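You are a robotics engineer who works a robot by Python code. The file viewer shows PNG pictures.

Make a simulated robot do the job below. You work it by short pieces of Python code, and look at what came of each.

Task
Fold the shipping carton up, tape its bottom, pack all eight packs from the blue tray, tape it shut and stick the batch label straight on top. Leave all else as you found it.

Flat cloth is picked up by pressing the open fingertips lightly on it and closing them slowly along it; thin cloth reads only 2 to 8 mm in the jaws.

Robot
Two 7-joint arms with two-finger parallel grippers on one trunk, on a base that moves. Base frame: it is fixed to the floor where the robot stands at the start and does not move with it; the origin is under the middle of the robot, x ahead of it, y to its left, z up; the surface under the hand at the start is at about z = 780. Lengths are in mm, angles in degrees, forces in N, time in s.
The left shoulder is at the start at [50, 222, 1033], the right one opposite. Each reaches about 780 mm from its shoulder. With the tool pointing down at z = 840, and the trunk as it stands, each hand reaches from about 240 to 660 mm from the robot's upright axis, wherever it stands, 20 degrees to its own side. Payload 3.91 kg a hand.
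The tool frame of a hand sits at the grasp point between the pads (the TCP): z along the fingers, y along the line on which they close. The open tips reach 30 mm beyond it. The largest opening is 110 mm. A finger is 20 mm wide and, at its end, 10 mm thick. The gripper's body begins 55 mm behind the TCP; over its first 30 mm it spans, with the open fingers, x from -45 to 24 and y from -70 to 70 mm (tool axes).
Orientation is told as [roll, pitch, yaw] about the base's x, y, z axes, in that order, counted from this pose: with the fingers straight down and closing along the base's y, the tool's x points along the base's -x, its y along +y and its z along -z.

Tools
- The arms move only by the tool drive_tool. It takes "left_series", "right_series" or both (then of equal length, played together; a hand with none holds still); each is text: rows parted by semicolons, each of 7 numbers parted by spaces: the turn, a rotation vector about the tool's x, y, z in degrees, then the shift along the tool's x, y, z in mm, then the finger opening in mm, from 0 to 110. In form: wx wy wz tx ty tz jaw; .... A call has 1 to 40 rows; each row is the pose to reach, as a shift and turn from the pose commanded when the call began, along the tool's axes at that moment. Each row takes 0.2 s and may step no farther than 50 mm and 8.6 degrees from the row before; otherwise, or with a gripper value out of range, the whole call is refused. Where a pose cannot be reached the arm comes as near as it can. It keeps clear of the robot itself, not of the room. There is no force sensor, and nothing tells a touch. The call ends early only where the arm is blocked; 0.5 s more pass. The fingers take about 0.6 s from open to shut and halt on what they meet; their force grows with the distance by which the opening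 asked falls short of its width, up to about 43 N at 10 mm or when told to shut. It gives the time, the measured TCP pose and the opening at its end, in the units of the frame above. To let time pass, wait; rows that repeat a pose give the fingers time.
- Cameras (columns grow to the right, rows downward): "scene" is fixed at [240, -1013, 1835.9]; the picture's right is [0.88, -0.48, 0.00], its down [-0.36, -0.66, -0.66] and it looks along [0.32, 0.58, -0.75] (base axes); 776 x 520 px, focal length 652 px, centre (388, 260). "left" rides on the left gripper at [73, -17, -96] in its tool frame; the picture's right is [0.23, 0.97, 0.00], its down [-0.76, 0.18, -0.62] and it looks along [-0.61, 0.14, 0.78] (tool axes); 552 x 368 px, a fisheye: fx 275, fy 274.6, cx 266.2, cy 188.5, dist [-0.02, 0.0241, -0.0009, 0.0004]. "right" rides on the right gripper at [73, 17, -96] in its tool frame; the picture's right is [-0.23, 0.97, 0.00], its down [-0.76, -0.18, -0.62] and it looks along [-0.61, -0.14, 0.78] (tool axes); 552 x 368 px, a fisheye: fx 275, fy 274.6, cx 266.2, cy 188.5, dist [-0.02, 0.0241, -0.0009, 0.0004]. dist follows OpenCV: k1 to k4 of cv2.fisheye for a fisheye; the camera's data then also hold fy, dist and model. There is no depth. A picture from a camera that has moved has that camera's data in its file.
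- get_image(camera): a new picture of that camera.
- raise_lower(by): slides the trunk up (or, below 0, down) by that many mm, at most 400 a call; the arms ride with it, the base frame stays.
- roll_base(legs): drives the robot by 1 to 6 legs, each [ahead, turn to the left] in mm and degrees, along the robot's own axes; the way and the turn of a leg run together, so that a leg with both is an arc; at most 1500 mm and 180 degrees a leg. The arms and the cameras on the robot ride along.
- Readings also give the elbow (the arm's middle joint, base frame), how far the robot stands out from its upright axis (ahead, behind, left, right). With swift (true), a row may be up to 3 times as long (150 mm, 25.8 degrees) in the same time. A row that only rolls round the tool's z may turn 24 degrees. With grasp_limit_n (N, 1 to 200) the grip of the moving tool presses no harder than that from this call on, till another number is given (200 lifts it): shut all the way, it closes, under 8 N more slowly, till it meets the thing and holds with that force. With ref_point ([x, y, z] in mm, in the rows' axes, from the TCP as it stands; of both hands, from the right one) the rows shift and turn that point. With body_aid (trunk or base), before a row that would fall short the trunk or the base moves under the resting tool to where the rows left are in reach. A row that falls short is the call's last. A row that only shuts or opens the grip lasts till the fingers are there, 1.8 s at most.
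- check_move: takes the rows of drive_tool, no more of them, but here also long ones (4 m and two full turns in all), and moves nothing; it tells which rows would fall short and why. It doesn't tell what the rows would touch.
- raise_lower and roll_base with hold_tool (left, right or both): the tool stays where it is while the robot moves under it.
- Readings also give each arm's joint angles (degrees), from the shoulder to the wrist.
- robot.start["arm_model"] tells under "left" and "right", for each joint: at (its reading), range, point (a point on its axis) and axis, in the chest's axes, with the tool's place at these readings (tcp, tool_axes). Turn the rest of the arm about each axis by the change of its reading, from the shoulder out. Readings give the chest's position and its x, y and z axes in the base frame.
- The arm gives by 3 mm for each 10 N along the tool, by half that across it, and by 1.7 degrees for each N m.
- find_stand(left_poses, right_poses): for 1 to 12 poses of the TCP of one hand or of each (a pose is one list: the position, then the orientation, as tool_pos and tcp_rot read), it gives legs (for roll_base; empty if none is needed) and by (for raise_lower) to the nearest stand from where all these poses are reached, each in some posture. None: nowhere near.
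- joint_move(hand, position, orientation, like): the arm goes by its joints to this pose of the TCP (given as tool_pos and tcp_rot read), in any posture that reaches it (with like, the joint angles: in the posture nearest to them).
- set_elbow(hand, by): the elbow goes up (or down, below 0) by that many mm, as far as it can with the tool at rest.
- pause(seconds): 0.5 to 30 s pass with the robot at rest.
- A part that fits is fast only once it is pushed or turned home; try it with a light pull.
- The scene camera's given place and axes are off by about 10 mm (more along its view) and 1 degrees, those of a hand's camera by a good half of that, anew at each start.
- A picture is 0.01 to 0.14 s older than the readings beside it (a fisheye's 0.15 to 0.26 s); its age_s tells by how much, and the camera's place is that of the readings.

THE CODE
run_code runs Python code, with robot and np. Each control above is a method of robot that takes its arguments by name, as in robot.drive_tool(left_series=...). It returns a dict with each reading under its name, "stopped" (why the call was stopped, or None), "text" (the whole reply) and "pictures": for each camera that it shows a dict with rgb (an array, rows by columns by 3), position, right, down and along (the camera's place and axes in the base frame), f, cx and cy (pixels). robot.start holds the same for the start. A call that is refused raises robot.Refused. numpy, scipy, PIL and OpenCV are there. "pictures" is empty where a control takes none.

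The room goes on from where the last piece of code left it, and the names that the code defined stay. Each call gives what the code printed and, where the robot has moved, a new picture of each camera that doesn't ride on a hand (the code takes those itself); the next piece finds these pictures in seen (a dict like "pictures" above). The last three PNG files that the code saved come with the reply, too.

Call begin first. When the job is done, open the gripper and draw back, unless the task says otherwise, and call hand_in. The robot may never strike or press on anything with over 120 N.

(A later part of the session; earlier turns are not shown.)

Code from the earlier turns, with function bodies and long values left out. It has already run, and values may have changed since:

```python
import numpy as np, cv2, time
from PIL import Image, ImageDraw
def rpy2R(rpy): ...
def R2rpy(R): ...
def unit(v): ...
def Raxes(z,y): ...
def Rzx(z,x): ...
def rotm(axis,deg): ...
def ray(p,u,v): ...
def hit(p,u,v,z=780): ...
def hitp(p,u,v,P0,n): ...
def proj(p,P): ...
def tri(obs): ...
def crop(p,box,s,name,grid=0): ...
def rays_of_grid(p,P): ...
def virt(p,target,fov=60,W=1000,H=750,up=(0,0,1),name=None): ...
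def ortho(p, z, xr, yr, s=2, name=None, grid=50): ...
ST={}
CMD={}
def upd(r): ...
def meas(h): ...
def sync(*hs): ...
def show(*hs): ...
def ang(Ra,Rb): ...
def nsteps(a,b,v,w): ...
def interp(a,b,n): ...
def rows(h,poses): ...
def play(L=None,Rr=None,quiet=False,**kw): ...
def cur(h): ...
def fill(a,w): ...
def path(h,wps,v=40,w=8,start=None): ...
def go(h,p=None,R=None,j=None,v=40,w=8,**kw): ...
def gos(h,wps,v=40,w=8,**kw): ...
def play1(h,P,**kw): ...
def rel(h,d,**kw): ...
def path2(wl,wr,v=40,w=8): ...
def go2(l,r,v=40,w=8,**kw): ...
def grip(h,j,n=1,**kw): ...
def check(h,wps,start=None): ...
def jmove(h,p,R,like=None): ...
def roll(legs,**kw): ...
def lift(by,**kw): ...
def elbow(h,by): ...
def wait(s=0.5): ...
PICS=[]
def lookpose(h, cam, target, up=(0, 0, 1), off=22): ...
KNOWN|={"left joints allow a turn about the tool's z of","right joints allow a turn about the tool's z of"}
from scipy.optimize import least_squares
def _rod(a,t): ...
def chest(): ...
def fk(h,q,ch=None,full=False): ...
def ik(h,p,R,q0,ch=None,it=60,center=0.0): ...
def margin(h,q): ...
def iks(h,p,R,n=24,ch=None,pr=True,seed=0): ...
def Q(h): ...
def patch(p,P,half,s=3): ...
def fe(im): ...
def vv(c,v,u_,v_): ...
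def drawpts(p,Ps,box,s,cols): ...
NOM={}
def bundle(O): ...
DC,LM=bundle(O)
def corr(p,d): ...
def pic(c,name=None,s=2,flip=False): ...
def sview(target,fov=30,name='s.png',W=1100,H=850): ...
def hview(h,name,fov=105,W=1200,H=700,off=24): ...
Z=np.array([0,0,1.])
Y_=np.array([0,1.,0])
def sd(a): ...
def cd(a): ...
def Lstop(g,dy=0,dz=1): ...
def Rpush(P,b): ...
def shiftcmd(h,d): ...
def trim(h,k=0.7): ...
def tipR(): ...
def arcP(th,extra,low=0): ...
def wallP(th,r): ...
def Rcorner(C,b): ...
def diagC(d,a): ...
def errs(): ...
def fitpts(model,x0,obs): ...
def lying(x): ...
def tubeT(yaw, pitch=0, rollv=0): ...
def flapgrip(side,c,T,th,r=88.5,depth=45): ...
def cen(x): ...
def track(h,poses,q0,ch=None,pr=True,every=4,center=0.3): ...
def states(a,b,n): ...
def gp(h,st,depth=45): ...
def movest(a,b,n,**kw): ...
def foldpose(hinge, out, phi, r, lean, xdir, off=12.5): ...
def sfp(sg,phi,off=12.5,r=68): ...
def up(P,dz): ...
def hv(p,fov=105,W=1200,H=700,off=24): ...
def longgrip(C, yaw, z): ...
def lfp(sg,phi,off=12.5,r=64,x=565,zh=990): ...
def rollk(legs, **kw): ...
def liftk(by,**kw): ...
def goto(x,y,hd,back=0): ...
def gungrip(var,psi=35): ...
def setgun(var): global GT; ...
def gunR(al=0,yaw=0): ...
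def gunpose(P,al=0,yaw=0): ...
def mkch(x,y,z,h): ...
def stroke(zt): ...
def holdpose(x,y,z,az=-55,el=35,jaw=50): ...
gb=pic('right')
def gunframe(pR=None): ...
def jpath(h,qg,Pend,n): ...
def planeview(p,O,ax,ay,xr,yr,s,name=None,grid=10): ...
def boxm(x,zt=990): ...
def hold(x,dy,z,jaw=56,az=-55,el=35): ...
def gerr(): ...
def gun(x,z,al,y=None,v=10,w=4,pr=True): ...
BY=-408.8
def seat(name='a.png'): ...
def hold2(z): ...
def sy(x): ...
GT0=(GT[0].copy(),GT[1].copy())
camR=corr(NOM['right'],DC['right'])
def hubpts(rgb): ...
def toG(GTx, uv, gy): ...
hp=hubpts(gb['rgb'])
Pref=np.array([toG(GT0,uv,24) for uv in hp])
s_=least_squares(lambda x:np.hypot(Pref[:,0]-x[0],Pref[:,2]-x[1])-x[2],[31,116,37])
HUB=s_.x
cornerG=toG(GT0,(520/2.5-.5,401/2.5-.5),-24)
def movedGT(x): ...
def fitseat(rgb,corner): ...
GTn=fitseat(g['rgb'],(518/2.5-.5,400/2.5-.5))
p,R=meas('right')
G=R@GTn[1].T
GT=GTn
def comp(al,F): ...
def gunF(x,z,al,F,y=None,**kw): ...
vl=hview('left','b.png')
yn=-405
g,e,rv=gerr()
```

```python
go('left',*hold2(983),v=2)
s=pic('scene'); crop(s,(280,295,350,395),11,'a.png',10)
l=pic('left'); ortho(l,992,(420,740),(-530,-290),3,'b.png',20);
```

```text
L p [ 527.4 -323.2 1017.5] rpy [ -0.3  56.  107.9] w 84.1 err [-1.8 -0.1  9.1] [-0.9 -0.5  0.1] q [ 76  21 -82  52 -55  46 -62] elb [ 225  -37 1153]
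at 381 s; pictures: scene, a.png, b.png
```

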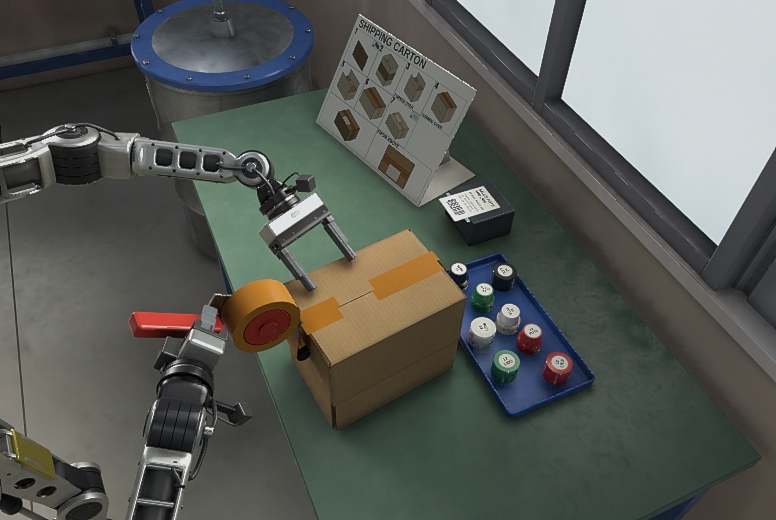

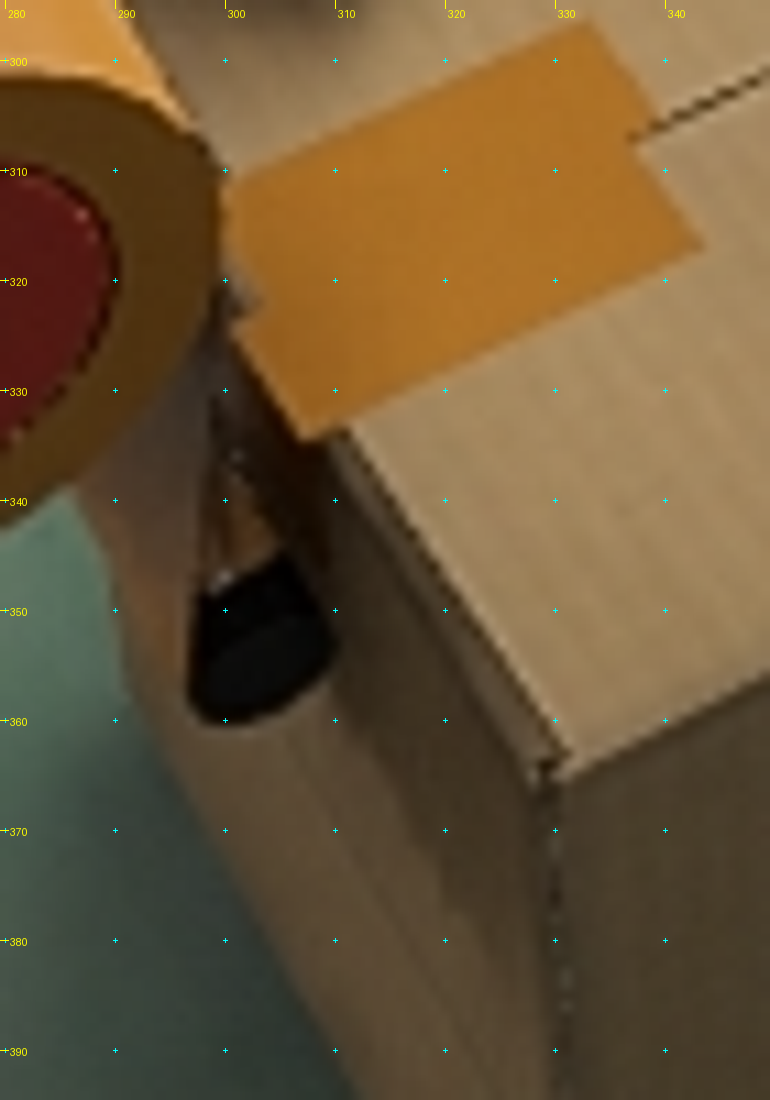

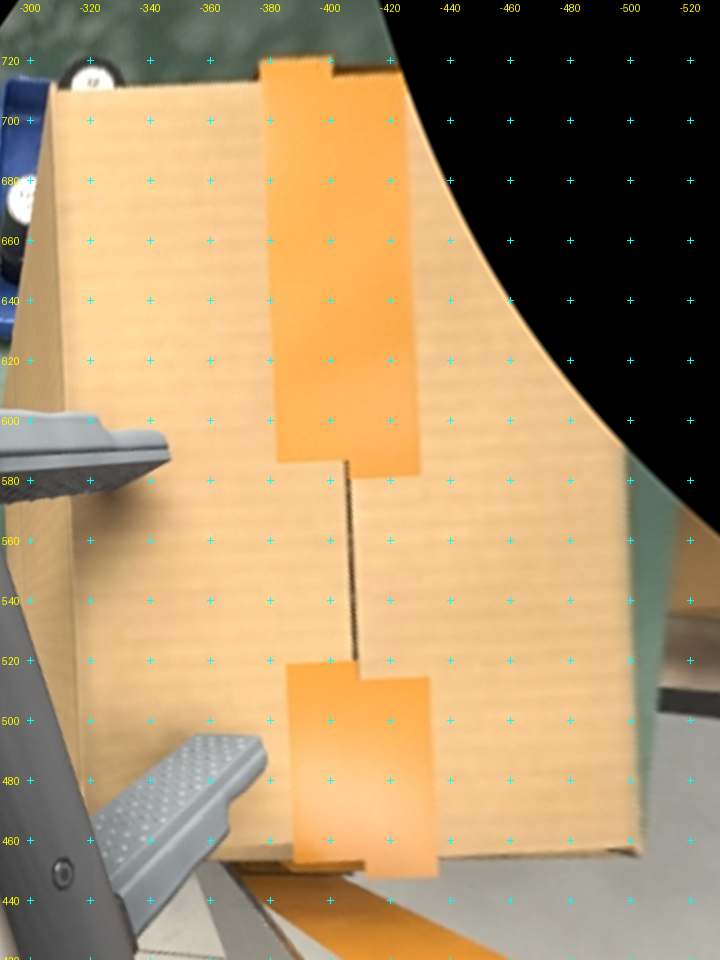

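```python
yn=-408
for x in(440,442,444,446):
    gun(x,939,10,yn,v=2)
    if gerr()[2][1]>1.7: break
xw=x
gun(xw,960,10,yn,v=4); gun(xw,982,10,yn,v=4); gun(xw,955,10,yn,v=4); gun(xw,932,10,yn,v=4)
s=pic('scene'); crop(s,(280,295,350,395),11,'a.png',10)
```

```text
(440, 939, 10) [ 434.9 -408.2  939.8] [-5.1 -0.2  0.8] [-0.2  1.   0. ] 22.0 L [-1.8 -0.   9.1]
(442, 939, 10) [ 435.1 -407.9  937.8] [-6.9  0.1 -1.2] [-0.1  1.4  0.1] 22.0 L [-1.9 -0.   9.1]
(444, 939, 10) [ 435.2 -409.   936.4] [-8.8 -1.  -2.6] [-0.2  1.7  0.1] 22.0 L [-2.  -0.   9.1]
(444, 960, 10) [ 435.7 -410.1  956.7] [-8.3 -2.1 -3.3] [-0.3  2.1 -0.1] 22.0 L [-1.9 -0.   9.1]
(444, 982, 10) [ 434.8 -408.7  979.2] [-9.2 -0.7 -2.8] [-0.4  1.6 -0. ] 22.0 L [-1.9 -0.1  9.1]
(444, 955, 10) [ 438.8 -407.5  953.7] [-5.2  0.5 -1.3] [-0.2  1.1 -0.1] 22.0 L [-1.8 -0.   9.1]
(444, 932, 10) [ 437.8 -408.6  931.2] [-6.2 -0.6 -0.8] [-0.3  1.2 -0.1] 22.0 L [-1.8 -0.   9.1]
at 389 s; pictures: scene, a.png
```

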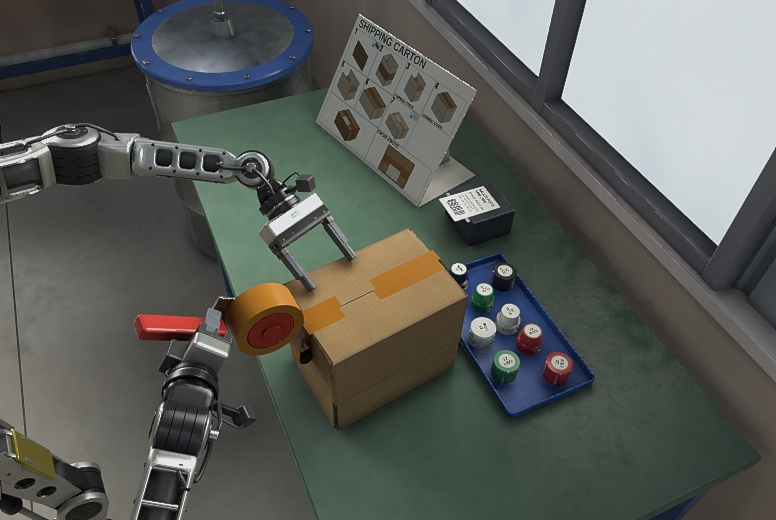

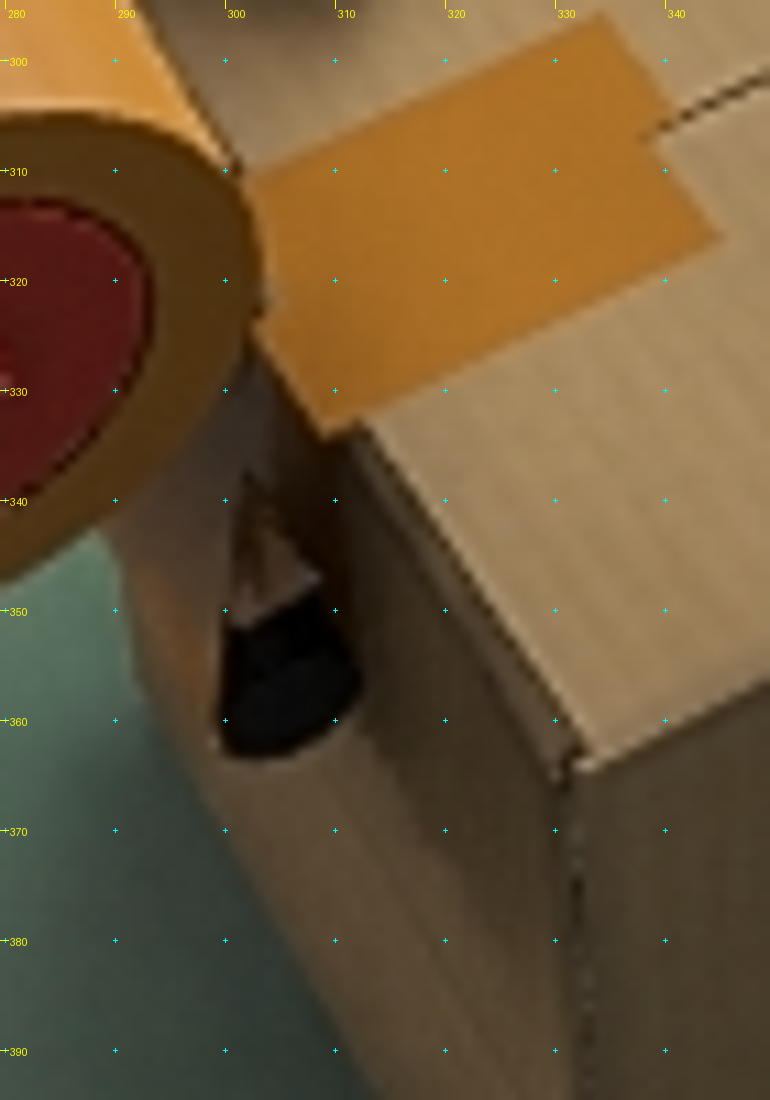

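```python
def zoom(box=(270,285,350,395),sc=6):
    s=pic('scene'); im=Image.fromarray(s['rgb']).crop(box); im=im.resize((int(im.width*sc),int(im.height*sc)),Image.BICUBIC)
    return (255*(np.array(im)/255.)**0.6).astype(np.uint8)
ims=[]
for al,x in((0,443),(-10,439),(-20,435)):
    gun(x,933,al,yn,v=3,w=2.5); ims.append(zoom())
Image.fromarray(np.hstack(ims)).save('a.png'); hview('left','b.png');
```

```text
(443, 933, 0) [ 438.7 -409.9  934.3] [-4.3 -1.9  1.3] [-0.2  0.9 -0.1] 22.1 L [-1.8 -0.1  9.1]
(439, 933, -10) [ 434.2 -409.3  935.3] [-4.8 -1.3  2.3] [-0.3  0.9 -0.1] 22.1 L [-1.9 -0.   9.1]
(435, 933, -20) [ 430.3 -408.3  939.9] [-4.7 -0.3  6.9] [-0.1  0.4  0.2] 22.0 L [ 1.2  0.5 11. ]
at 397 s; pictures: scene, a.png, b.png
```

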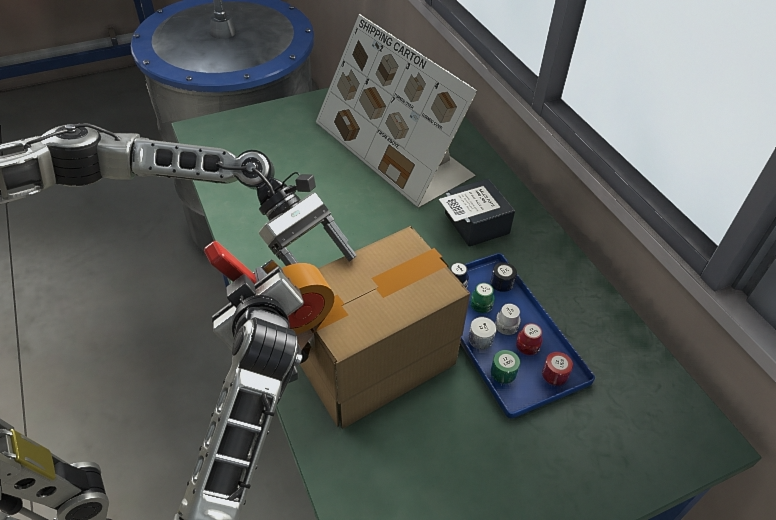

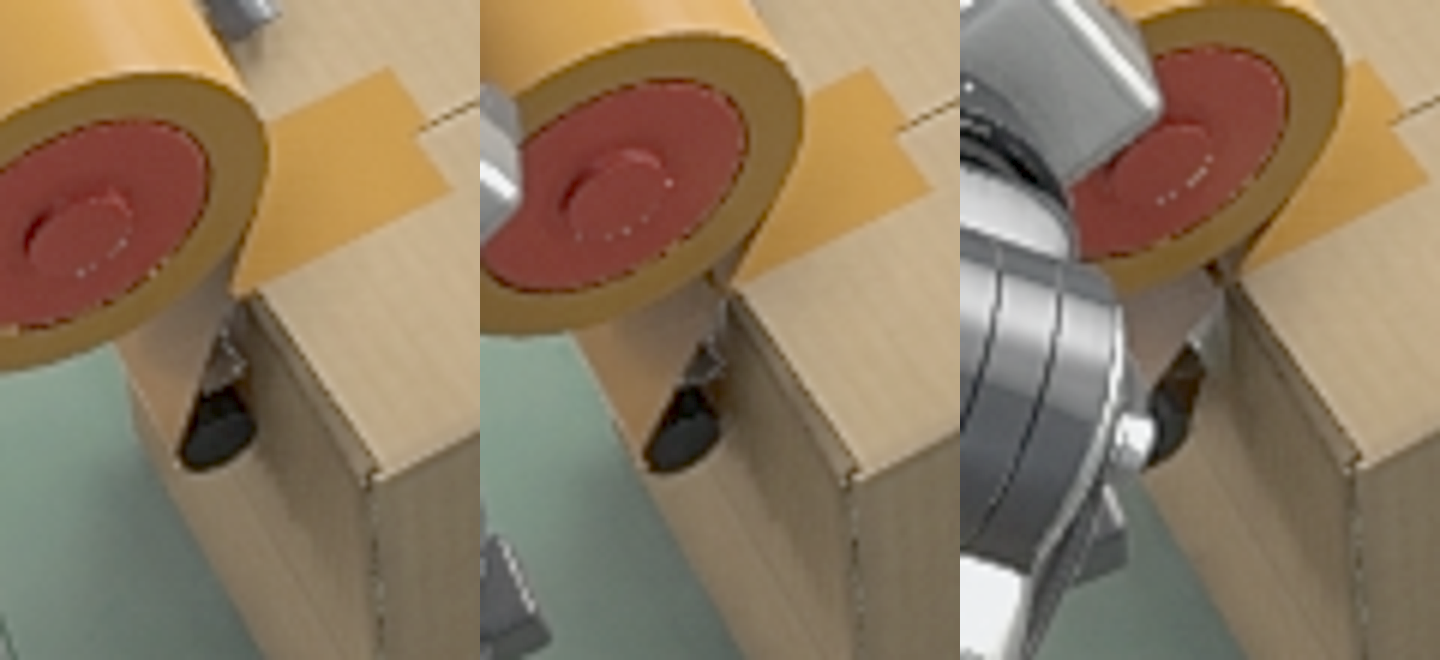

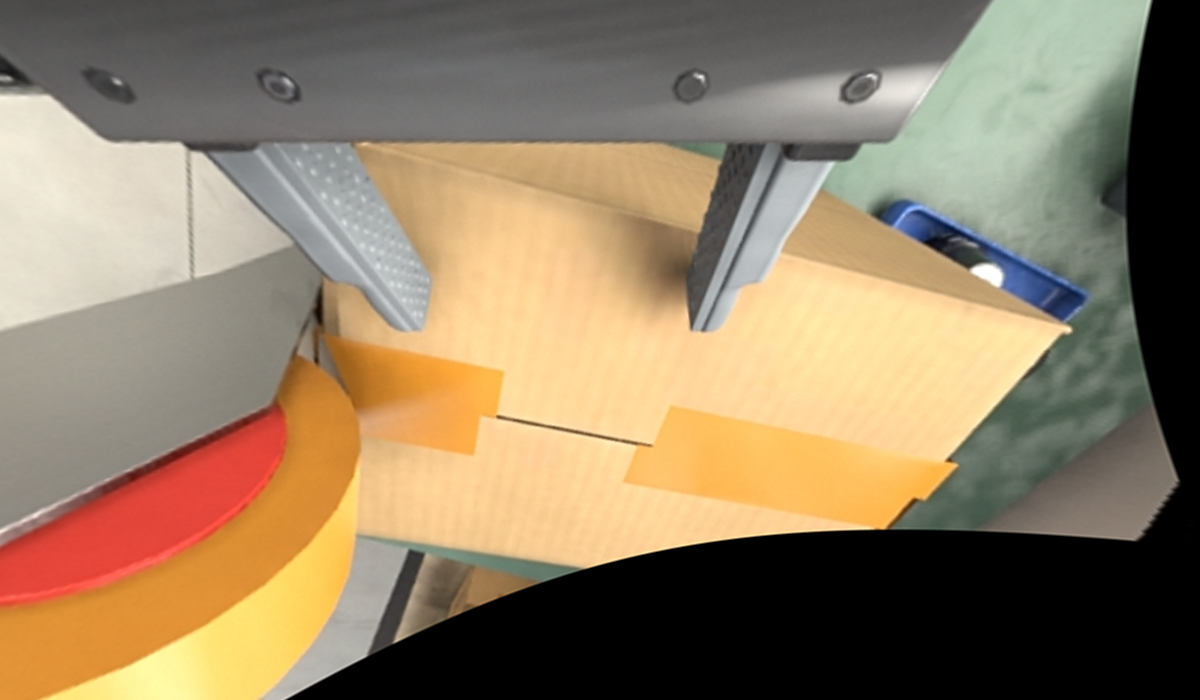

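```python
ims=[]
gun(425,938,-15,yn,v=3,w=2.5); gun(410,940,-5,yn,v=4,w=3); ims.append(zoom()); 
gun(385,950,5,yn,v=5,w=3); ims.append(zoom())
Image.fromarray(np.hstack(ims)).save('a.png'); wait(.5); hview('left','b.png'); show()
```

```text
(425, 938, -15) [ 425.2 -409.4  940. ] [ 0.2 -1.4  2. ] [-0.4 -0.2 -0.6] 22.0 L [ 1.5 -0.5 10.4]
(410, 940, -5) [ 409.9 -409.9  943.2] [-0.1 -1.9  3.2] [-0.4 -0.3 -0.2] 22.0 L [ 1.5 -0.5 10.4]
(385, 950, 5) [ 384.8 -408.4  952.6] [-0.2 -0.4  2.6] [-0.  -0.4 -0.2] 22.0 L [ 1.5 -0.5 10.4]
L p [ 530.7 -323.6 1018.8] rpy [ -0.2  56.2 107.8] w 84.1 err [ 1.5 -0.5 10.4] [-1.1 -0.5 -0. ] q [ 76  21 -82  52 -54  47 -62] elb [ 232  -40 1155]
R p [ 257.8 -414.9 1102.4] rpy [-67.8 -33.3 143.1] w 22.0 err [-1.2  0.2  1.8] [-0.  -0.4 -0.2] q [ 28  57 -35 137  77 -38 -64] elb [  30 -806 1072]
at 405 s; pictures: scene, a.png, b.png
```

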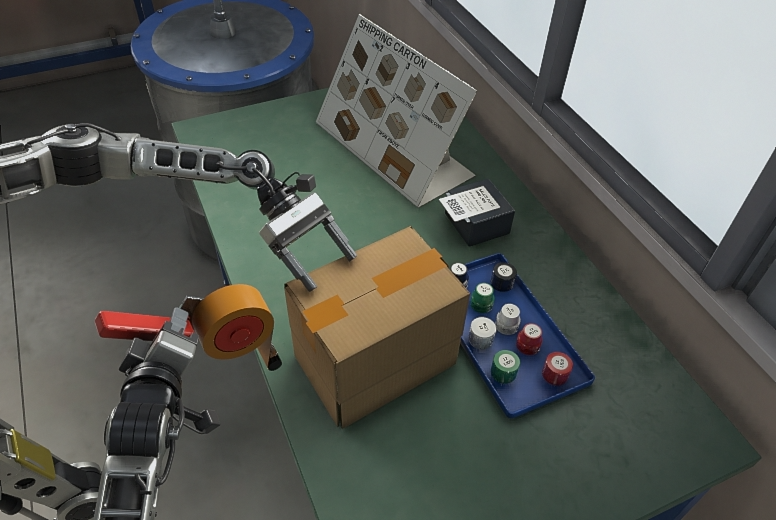

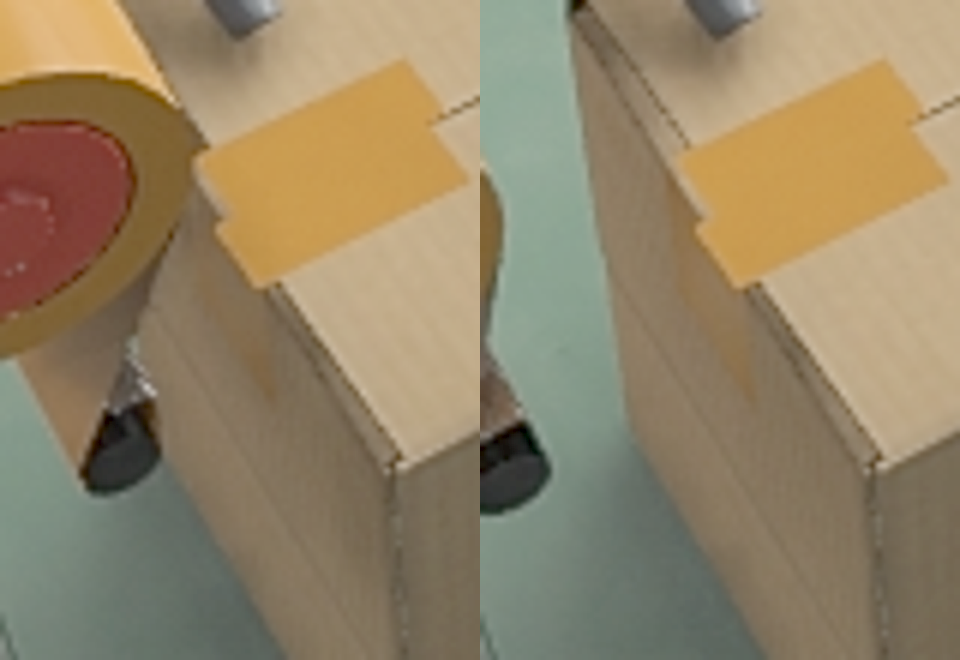

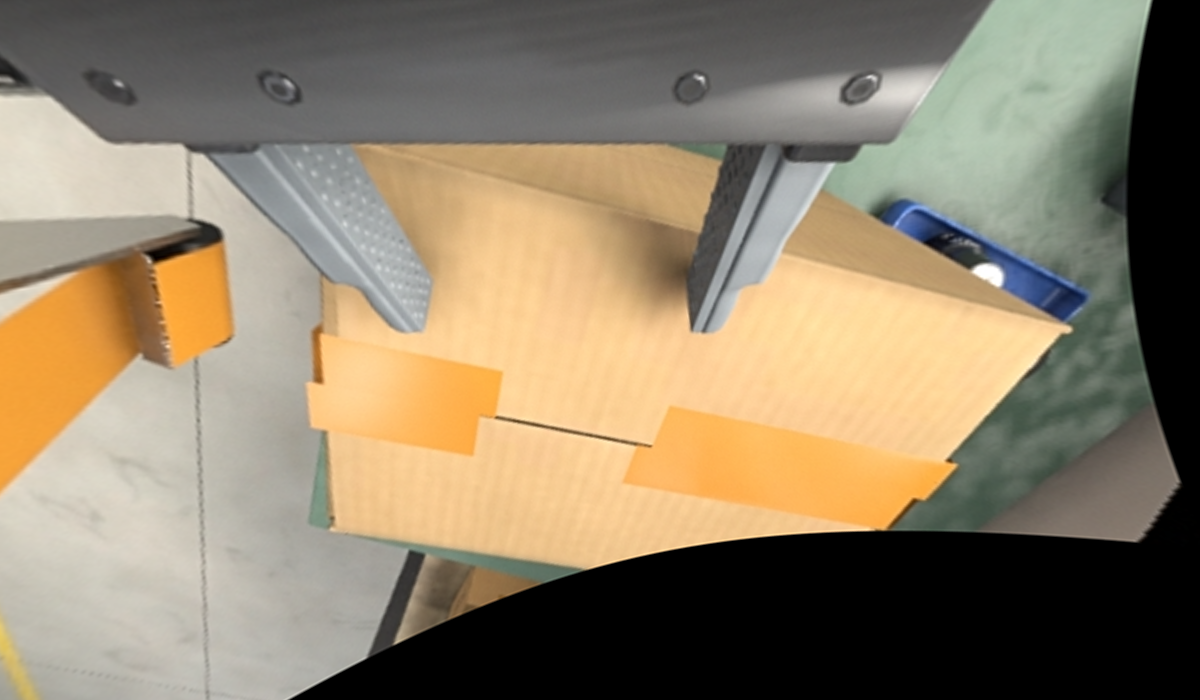

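```python
go('left',*hold2(1000),v=5,quiet=True); go('left',*holdpose(520,-270,1080,-72,35,84),v=25,quiet=True); trim('left')
gun(400,1030,0,-420,v=25); gun(470,1090,-10,-470,v=30); trim('right')
rollk([[225,0]])
p,R=lookpose('left',(800,-230,1060),(725,-405,950),up=(0,0,-1),off=22); print(p,R2rpy(R))
iks('left',p,R); show()
```

```text
(400, 1030, 0) [ 400.3 -418.9 1031.5] [0.3 1.1 1.5] [-0.2 -0.6 -0.2] 22.0 L [ 0.5 -1.3 -0.9]
(470, 1090, -10) [ 467.9 -470.3 1094.8] [-2.1 -0.3  4.8] [-0.3 -0.2 -0.2] 22.0 L [ 0.5 -1.3 -0.9]
None [119.7, -342.5, -1.5] [678.0, 293.0, 437.0, 488.0] []
[ 750.9 -301.3  974.3] [ 0.  82.  66.8]
no ik
L p [ 738.3 -256.8 1103.5] rpy [  0.   54.8 107.8] w 84.1 err [ 0.5 -1.3 -0.9] [ 0.1  0.  -0. ] q [ 85  34 -81  64 -55  55 -54] elb [ 434   20 1198]
R p [ 611.  -481.2 1271. ] rpy [-54.9 -44.6 134.8] w 22.0 err [-0.8  0.3  1.4] [-0.1 -0.  -0.1] q [ 69  42 -32  97 105 -74 -63] elb [ 380 -764 1155]
at 413 s; pictures: scene
```

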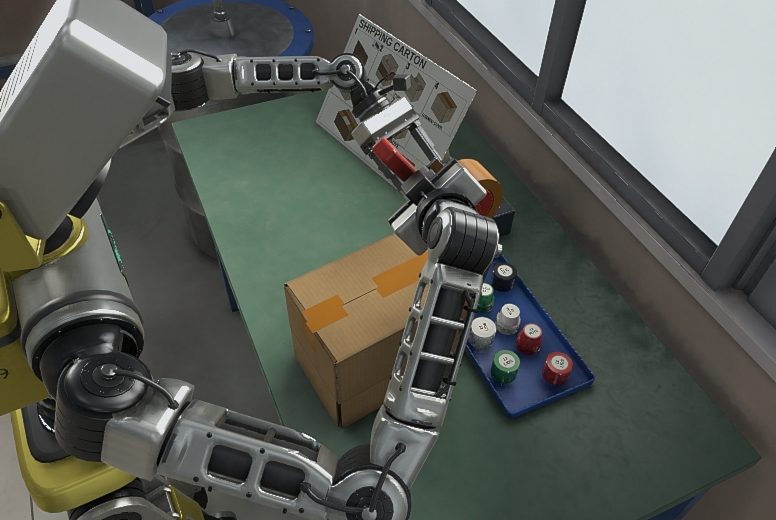

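```python
p,R,_=holdpose(820,-315,1030,-62,35,84)
r=check('left',[(p,R)])
go('left',p,R,110); wait(.5)
l=pic('left'); print(l['position']); virt(l,(723,-405,950),60,1100,800,name='a.png');
```

```text
every row is in reach
L p [ 812.5 -298.5 1055.5] rpy [  0.2  55.1 118.4] w 110.1 err [ 1.3 -0.1  0.1] [-0.1  0.1  0.2] q [ 82  15 -81  37 -56  49 -57] elb [ 466  -72 1179]
[ 806.9 -255.8 1174. ]
at 415 s; pictures: scene, a.png
```

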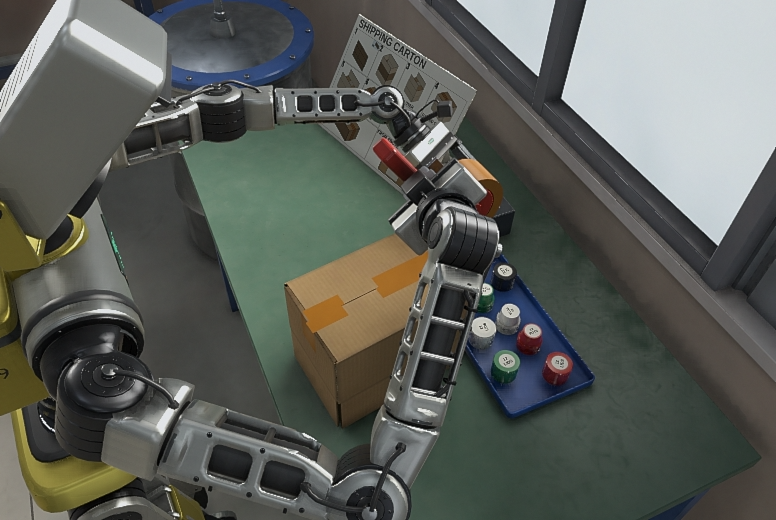

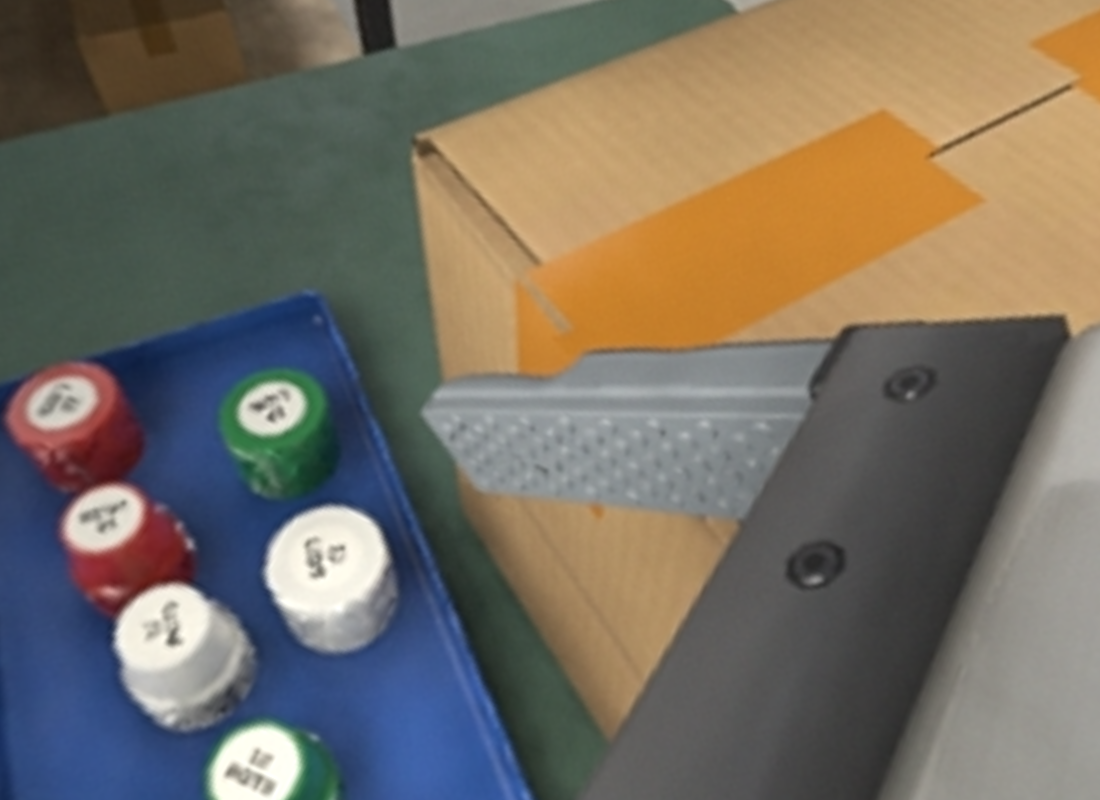

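```python
grip('left',0); wait(.5)
l=pic('left'); planeview(l,np.array([722,-405,992.]),-Y_,Z,(-110,110),(-140,20),5,'a.png',20);
ortho(l,992,(420,760),(-530,-290),3,'b.png',20);
```

```text
L p [ 812.6 -298.9 1054.6] rpy [ -0.5  54.8 117.7] w 0.0 err [ 1.4 -0.5 -0.8] [ 0.3 -0.2  0.1] q [ 82  15 -81  37 -57  49 -57] elb [ 466  -72 1179]
at 417 s; pictures: scene, a.png, b.png
```

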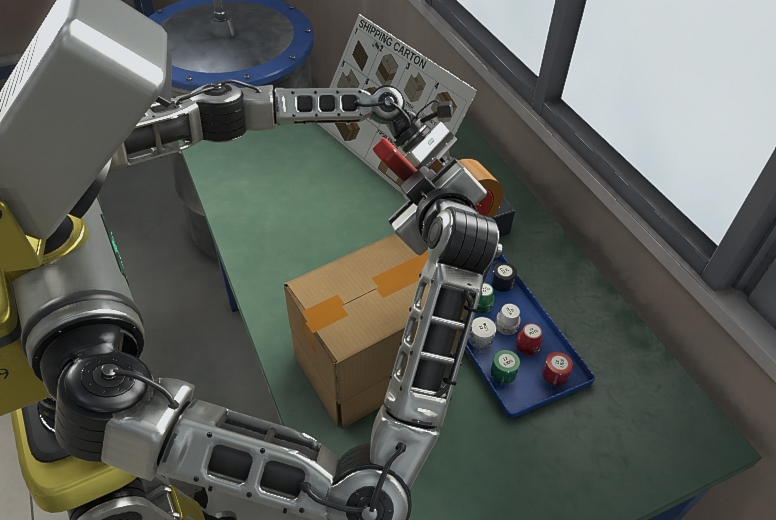

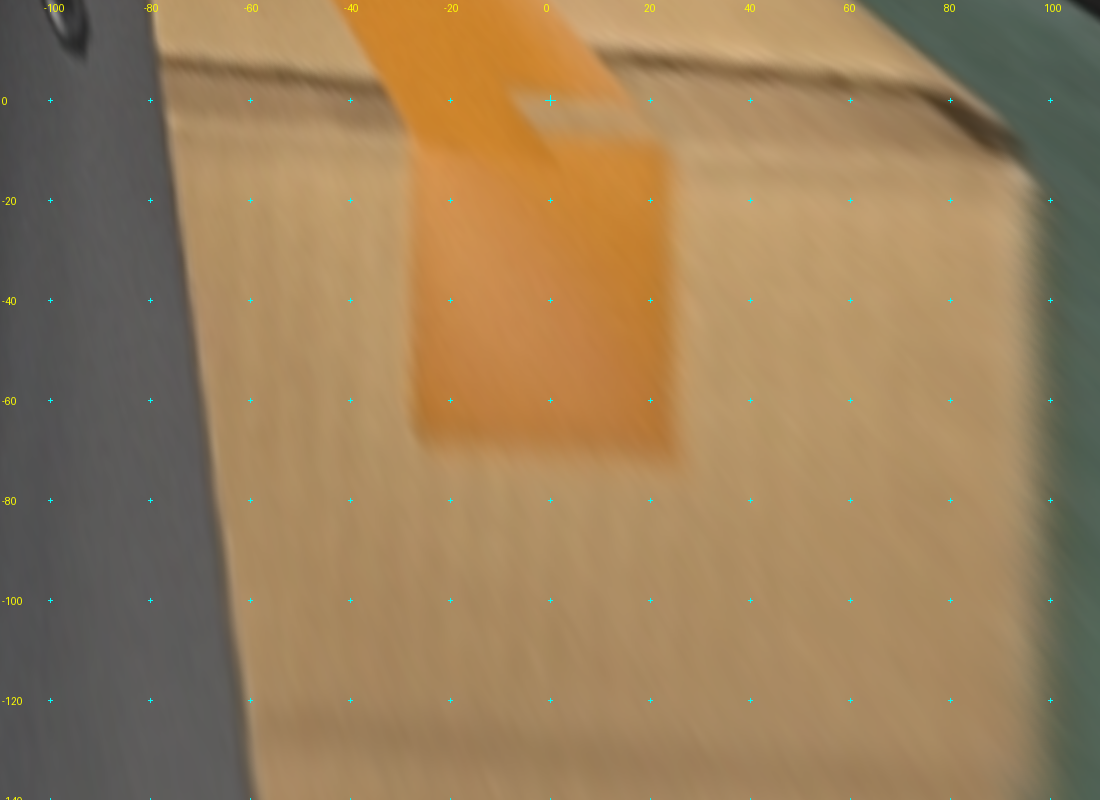

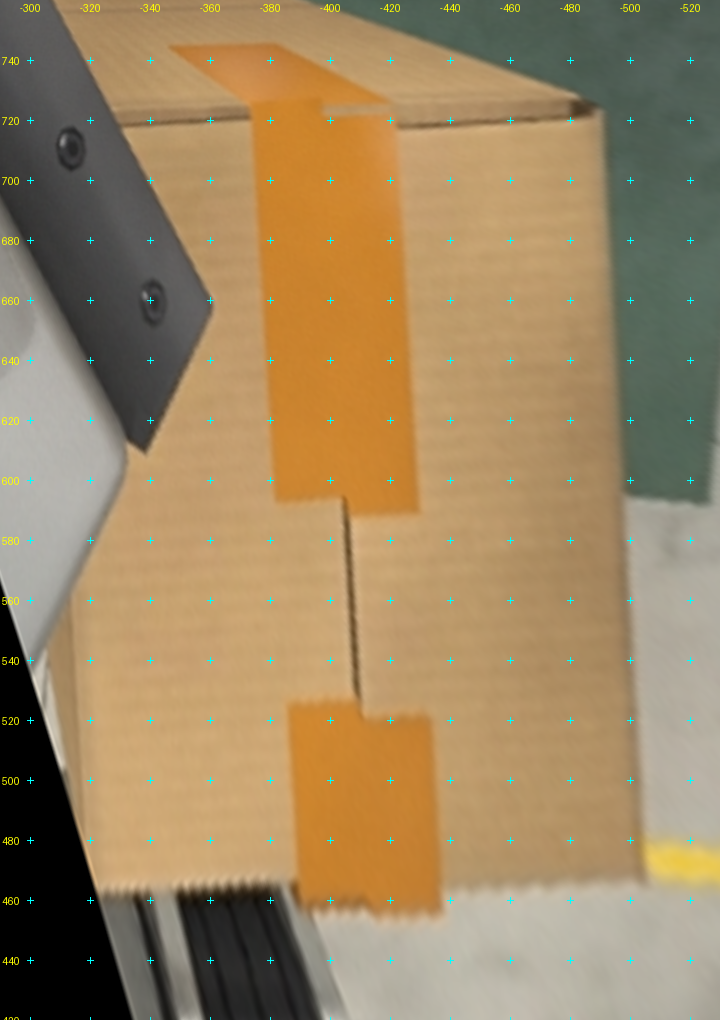

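```python
g=pic('right'); GTc=fitseat(g['rgb'],(518/2.5-.5,400/2.5-.5))
GT=(GTn[0]-gunR(10).T@np.array([4,-3,1.2]),GTn[1])
BF=dict(C=np.array([592.,-406,0]),yaw=3.2,zt=992.5,hl=132.3)
def bpt(s,t,z): return BF['C']+rotm(Z,BF['yaw'])@[s,t,0]+Z*z
def gb_(s,z,al,F=(0,0),t=0):
    d=comp(al,F); return gunpose(bpt(s-d[0],t,BF['zt']+z-d[1]),al,BF['yaw'])
def gstate():
    g,e,rv=gerr(); q=rotm(Z,-BF['yaw'])@(g-BF['C']); q[2]-=BF['zt']; return q,e,rv
def gg(s,z,al,F=(0,0),t=0,v=5,w=3,pr=True):
    ok=go('right',*gb_(s,z,al,F,t),v=v,w=w,quiet=True)
    if pr: q,e,rv=gstate(); print((round(s,1),round(z,1),al,F),'at',q,'err',e,'rot',rv,ST['right_width'],'L',errs()[0])
    assert ok and ST['right_width']<22.8, 'stop'
def hl(s,t,z,az,jaw,el=35): return holdpose(*bpt(s,t,BF['zt']+z),az+BF['yaw'],el,jaw)
gos('left',[holdpose(680,-290,1060,-65,35,84),hl(-35,66,20,-72,84)],v=30); trim('left')
go('left',*hl(-35,66,3,-72,84),v=6,quiet=True); go('left',*hl(-35,66,-8,-72,84),v=3)
gg(155,70,-20,v=25,w=5); gg(160,10,-28,v=20,w=5); gg(160,-52,-35,v=15,w=5); trim('right')
gg(150,-52,-35); gg(144,-52,-35,v=2); gg(144,-52,-35,(4,0),v=2)
```

```text
seat [ 2.8  0.3 -5. ] res 1.2520947919285845
L p [ 547.5 -325.8 1039.2] rpy [ -0.2  55.2 111.2] w 84.4 err [ 0.9 -1.3  1.3] [-0.1 -0.2  0.2] q [  91   48 -106  120 -108   22   12] elb [ 388   83 1213]
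L p [ 547.9 -325.4 1018.2] rpy [ -0.2  56.3 111. ] w 84.4 err [ 1.3 -0.9  8.3] [-1.2 -0.6 -0. ] q [  86   48 -106  118 -111   19   12] elb [ 390   83 1203]
(155, 70, -20, (0, 0)) at [154.5  -0.1  72.5] err [-0.5 -0.2  2.5] rot [-0.3 -0.1  0.2] 22.0 L [ 1.5 -1.   8.2]
(160, 10, -28, (0, 0)) at [158.1   0.1  12.5] err [-1.9 -0.   2.5] rot [-0.1 -0.1 -0.3] 22.0 L [ 1.6 -0.9  8.2]
(160, -52, -35, (0, 0)) at [158.4  -1.  -49.4] err [-1.6 -1.1  2.6] rot [-0.2 -0.2 -0. ] 22.0 L [ 1.5 -0.9  8.2]
(150, -52, -35, (0, 0)) at [151.9  -0.5 -50.3] err [ 1.9 -0.3  1.7] rot [-0.2 -0.2 -0.1] 22.0 L [ 1.5 -1.   8.2]
(144, -52, -35, (0, 0)) at [146.3   0.  -51. ] err [2.3 0.1 1. ] rot [ 0.1 -0.4 -0.2] 22.0 L [ 1.6 -1.   8.2]
(144, -52, -35, (4, 0)) at [144.6   0.5 -49.5] err [6.  0.8 2.6] rot [ 0.1 -1.5 -0.4] 22.0 L [ 1.8 -1.   8.2]
at 428 s; pictures: scene
```

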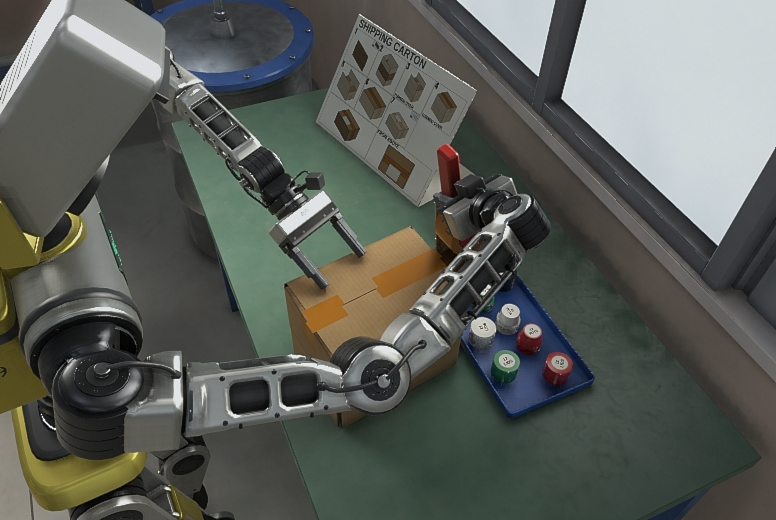

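```python
gg(144,-25,-35,(4,0),v=6); gg(144,-3,-35,(4,0),v=6)
gg(141,5,-35,(3,3),v=3); gg(136,10,-35,(1,6),v=3); gg(128,11,-33,(0,8),v=3)
gg(115,11,-18,(0,8),v=4); gg(100,11,0,(0,7),v=4)
def basehold(dx):
    before={h:meas(h)[0] for h in CMD}
    r=robot.roll_base(legs=[[dx,0]],hold_tool='both'); upd(r); print(r['stopped'],ST['robot x, y, heading'],[l for l in r['text'].split('\n') if l.split(':')[0] not in KNOWN])
    for h in CMD: d=meas(h)[0]-before[h]; print(h,d); shiftcmd(h,(d[0],0,0))
go('left',*hl(-35,66,12,-72,84),v=4,quiet=True)
basehold(-215); print(*gstate())
wait(.5); l=pic('left'); ortho(l,992.5,(420,760),(-530,-290),3,'a.png',20); show()
```

```text
(144, -25, -35, (4, 0)) at [144.9  -0.6 -22.7] err [ 6.4 -0.2  2.4] rot [ 0.  -1.5 -0.5] 22.0 L [ 0.7 -1.2  7.1]
(144, -3, -35, (4, 0)) at [143.1  -1.3  -0.4] err [ 4.7 -1.1  2.7] rot [ 0.  -1.3 -0.4] 22.0 L [ 0.7 -1.1  7.1]
(141, 5, -35, (3, 3)) at [138.2   1.    5.4] err [1.3 1.1 1. ] rot [ 0.1 -0.5 -0.3] 22.0 L [ 0.5 -1.1  7.1]
(136, 10, -35, (1, 6)) at [133.   -0.   10.2] err [-1.5 -0.1  1.4] rot [-0.1  0.2 -0.1] 22.0 L [ 0.5 -1.1  7.1]
(128, 11, -33, (0, 8)) at [126.1   1.1  11.3] err [-1.5  1.1  2. ] rot [ 0.3  0.4 -0.2] 22.0 L [ 0.3 -1.1  7.1]
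(115, 11, -18, (0, 8)) at [112.2   0.6  12.2] err [-0.1  0.6  3.7] rot [-0.  -0.4 -0.3] 22.0 L [-0.8 -1.7  8.4]
(100, 11, 0, (0, 7)) at [99.   0.4 11.3] err [2.9 0.5 4.6] rot [ 0.  -1.1  0.1] 22.0 L [-0.8 -1.7  8.4]
None [-97.6, -341.1, -1.2] []
left [-2.7 -0.7  1.9]
right [-3.5  0.   1.1]
[95.3  0.1 12.2] [2.7 0.1 5.4] [-0.1 -0.9  0.1]
L p [ 544.  -324.9 1029.9] rpy [  0.1  54.9 111.3] w 84.4 err [ 0.1 -0.4  0. ] [0.1 0.1 0. ] q [ 78  21 -83  54 -58  45 -54] elb [ 239  -38 1167]
R p [ 568.3 -411.1 1162.9] rpy [-64.6 -36.7 144.8] w 22.0 err [-0.   0.1  3.1] [ 0.  -1.1  0.1] q [  75   13  -36   41  100  -69 -112] elb [ 232 -622 1161]
at 448 s; pictures: scene, a.png
```

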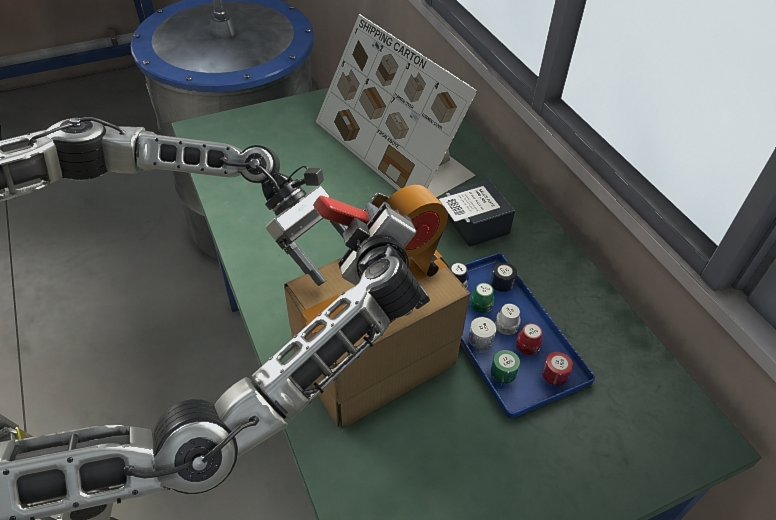

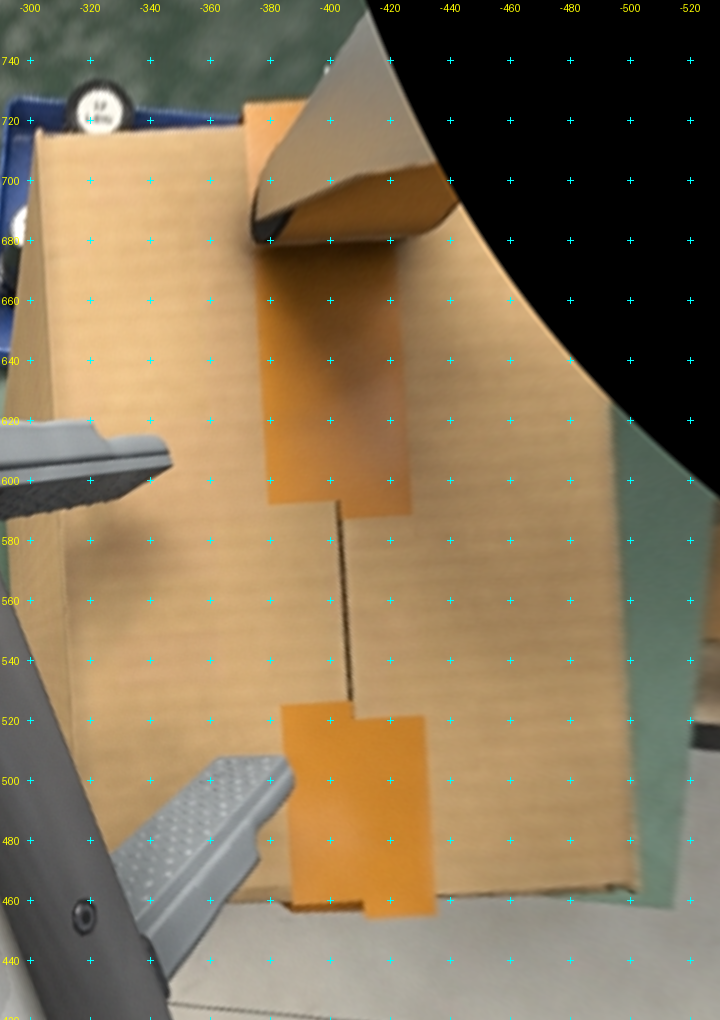

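```python
BF['C']=np.array([591.,-404.5,0]); BF['yaw']=3.3
go('left',*hl(-35,68,3,-72,84),v=5,quiet=True); go('left',*hl(-35,68,-8,-72,84),v=3)
gg(-100,11,0,(0,7),v=6)
wait(.5); l=pic('left'); ortho(l,992.5,(420,760),(-530,-290),3,'a.png',20);
```

```text
L p [ 546.7 -323.2 1018. ] rpy [ -0.2  55.8 111.3] w 84.4 err [ 1.4 -2.1  8.1] [-0.7 -0.4  0.2] q [ 77  20 -82  51 -57  45 -58] elb [ 238  -38 1152]
(-100, 11, 0, (0, 7)) at [-100.5   -0.2   13.2] err [3.4 0.  6.4] rot [-0.1 -1.7 -0.1] 22.0 L [ 0.5 -1.3  8.9]
at 458 s; pictures: scene, a.png
```

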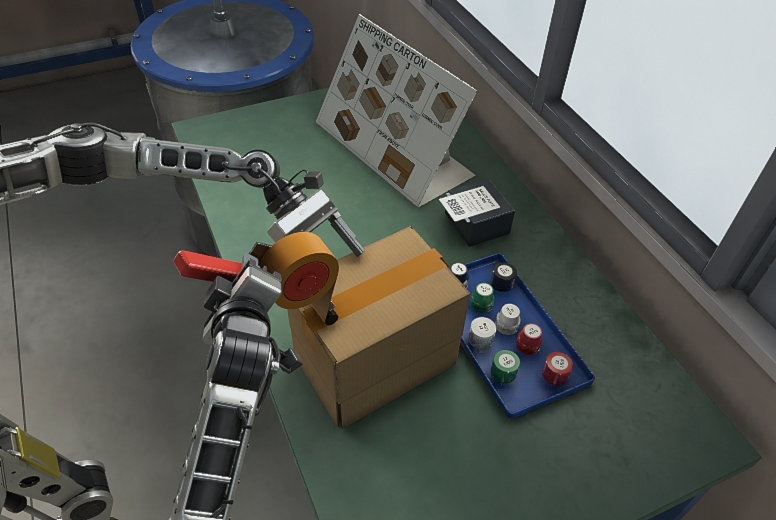

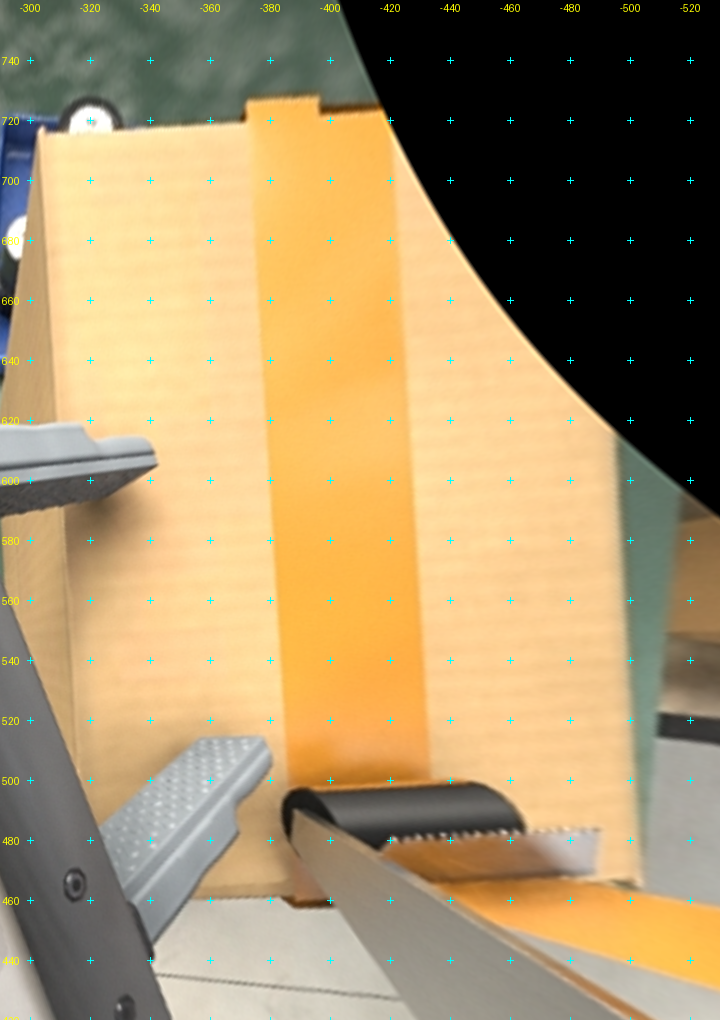

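```python
def nearwall(sn):
    gg(sn+3,11,10,(0,6),v=5); gg(sn-6,10,10,(-1,1),v=3); gg(sn-12,4,10,v=3); gg(sn-14,-4,10,v=3)
    assert gstate()[0][2]<0
    gg(sn-11.7,-9,10,(-4.5,0),v=2); assert gstate()[0][2]<-3
    gg(sn-11.7,-35,10,(-4.5,0),v=4); gg(sn-11.7,-58,10,(-4.5,0),v=4)
def cut(sn):
    gg(sn-11.5,-58,0,(-3,0),v=3,w=2.5); gg(sn-15.6,-57,-10,(-3,0),v=3,w=2.5); gg(sn-19.5,-55,-20,(-2.5,0),v=3,w=2.5)
    gg(sn-28,-52,-15,v=3,w=2.5); gg(sn-45,-50,-5,v=4,w=3)
nearwall(-131); cut(-131); gg(-195,-40,5,v=6)
wait(.5); hview('left','b.png'); Image.fromarray(zoom((270,270,380,400),8)).save('a.png')
```

```text
(-128, 11, 10, (0, 6)) at [-128.6   -1.    12.1] err [ 2.9 -0.9  5.9] rot [-0.  -2.1 -0.2] 22.0 L [ 0.5 -1.3  8.9]
(-137, 10, 10, (-1, 1)) at [-139.3   -0.4    6.1] err [-2.5 -0.6 -3.7] rot [-0.1  0.5 -0.1] 22.0 L [ 0.5 -1.4  8.9]
(-143, 4, 10, (0, 0)) at [-143.     0.4    3.5] err [-0.   0.4 -0.5] rot [ 0.1  0.  -0.1] 22.0 L [ 0.8 -1.4  8.9]
(-145, -4, 10, (0, 0)) at [-144.8    0.6   -5.5] err [ 0.1  0.6 -1.5] rot [0.1 0.1 0. ] 22.0 L [ 0.7 -1.4  8.9]
(-142.7, -9, 10, (-4.5, 0)) at [-143.4    1.3  -11. ] err [-4.2  1.1 -4.6] rot [ 0.   1.5 -0. ] 22.0 L [ 0.6 -1.3  8.9]
(-142.7, -35, 10, (-4.5, 0)) at [-142.2    0.2  -35.8] err [-2.9  0.1 -3.5] rot [0.1 1.1 0. ] 22.0 L [ 0.5 -1.3  8.9]
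(-142.7, -58, 10, (-4.5, 0)) at [-141.6   -0.1  -59.7] err [-2.3 -0.3 -4.4] rot [ 0.1  1.2 -0.1] 22.0 L [ 0.5 -1.3  8.9]
(-142.5, -58, 0, (-3, 0)) at [-143.2    1.5  -59.2] err [-3.7  1.3 -2.9] rot [-0.1  1.2 -0.1] 22.0 L [ 0.6 -1.4  8.9]
(-146.6, -57, -10, (-3, 0)) at [-145.2    0.9  -55.9] err [-2.1  0.8 -0.3] rot [-0.   0.9 -0. ] 22.0 L [ 0.6 -1.4  8.9]
(-150.5, -55, -20, (-2.5, 0)) at [-153.     0.5  -53.2] err [-5.7  0.2  1.1] rot [-0.   1.   0.3] 22.0 L [ 0.2 -1.2  8.9]
(-159, -52, -15, (0, 0)) at [-155.4   -0.1  -51.1] err [3.6 0.2 0.9] rot [ 0.1 -0.8 -0.1] 22.0 L [ 0.9 -1.4  8.9]
(-176, -50, -5, (0, 0)) at [-173.4   -0.8  -49.1] err [ 2.6 -0.6  0.9] rot [ 0.1 -0.8  0.1] 22.0 L [ 0.9 -1.4  8.9]
(-195, -40, 5, (0, 0)) at [-191.1    1.6  -38.8] err [3.8 1.8 1.2] rot [-0.1 -1.   0.3] 22.0 L [ 0.8 -1.4  8.9]
at 484 s; pictures: scene, b.png, a.png
```

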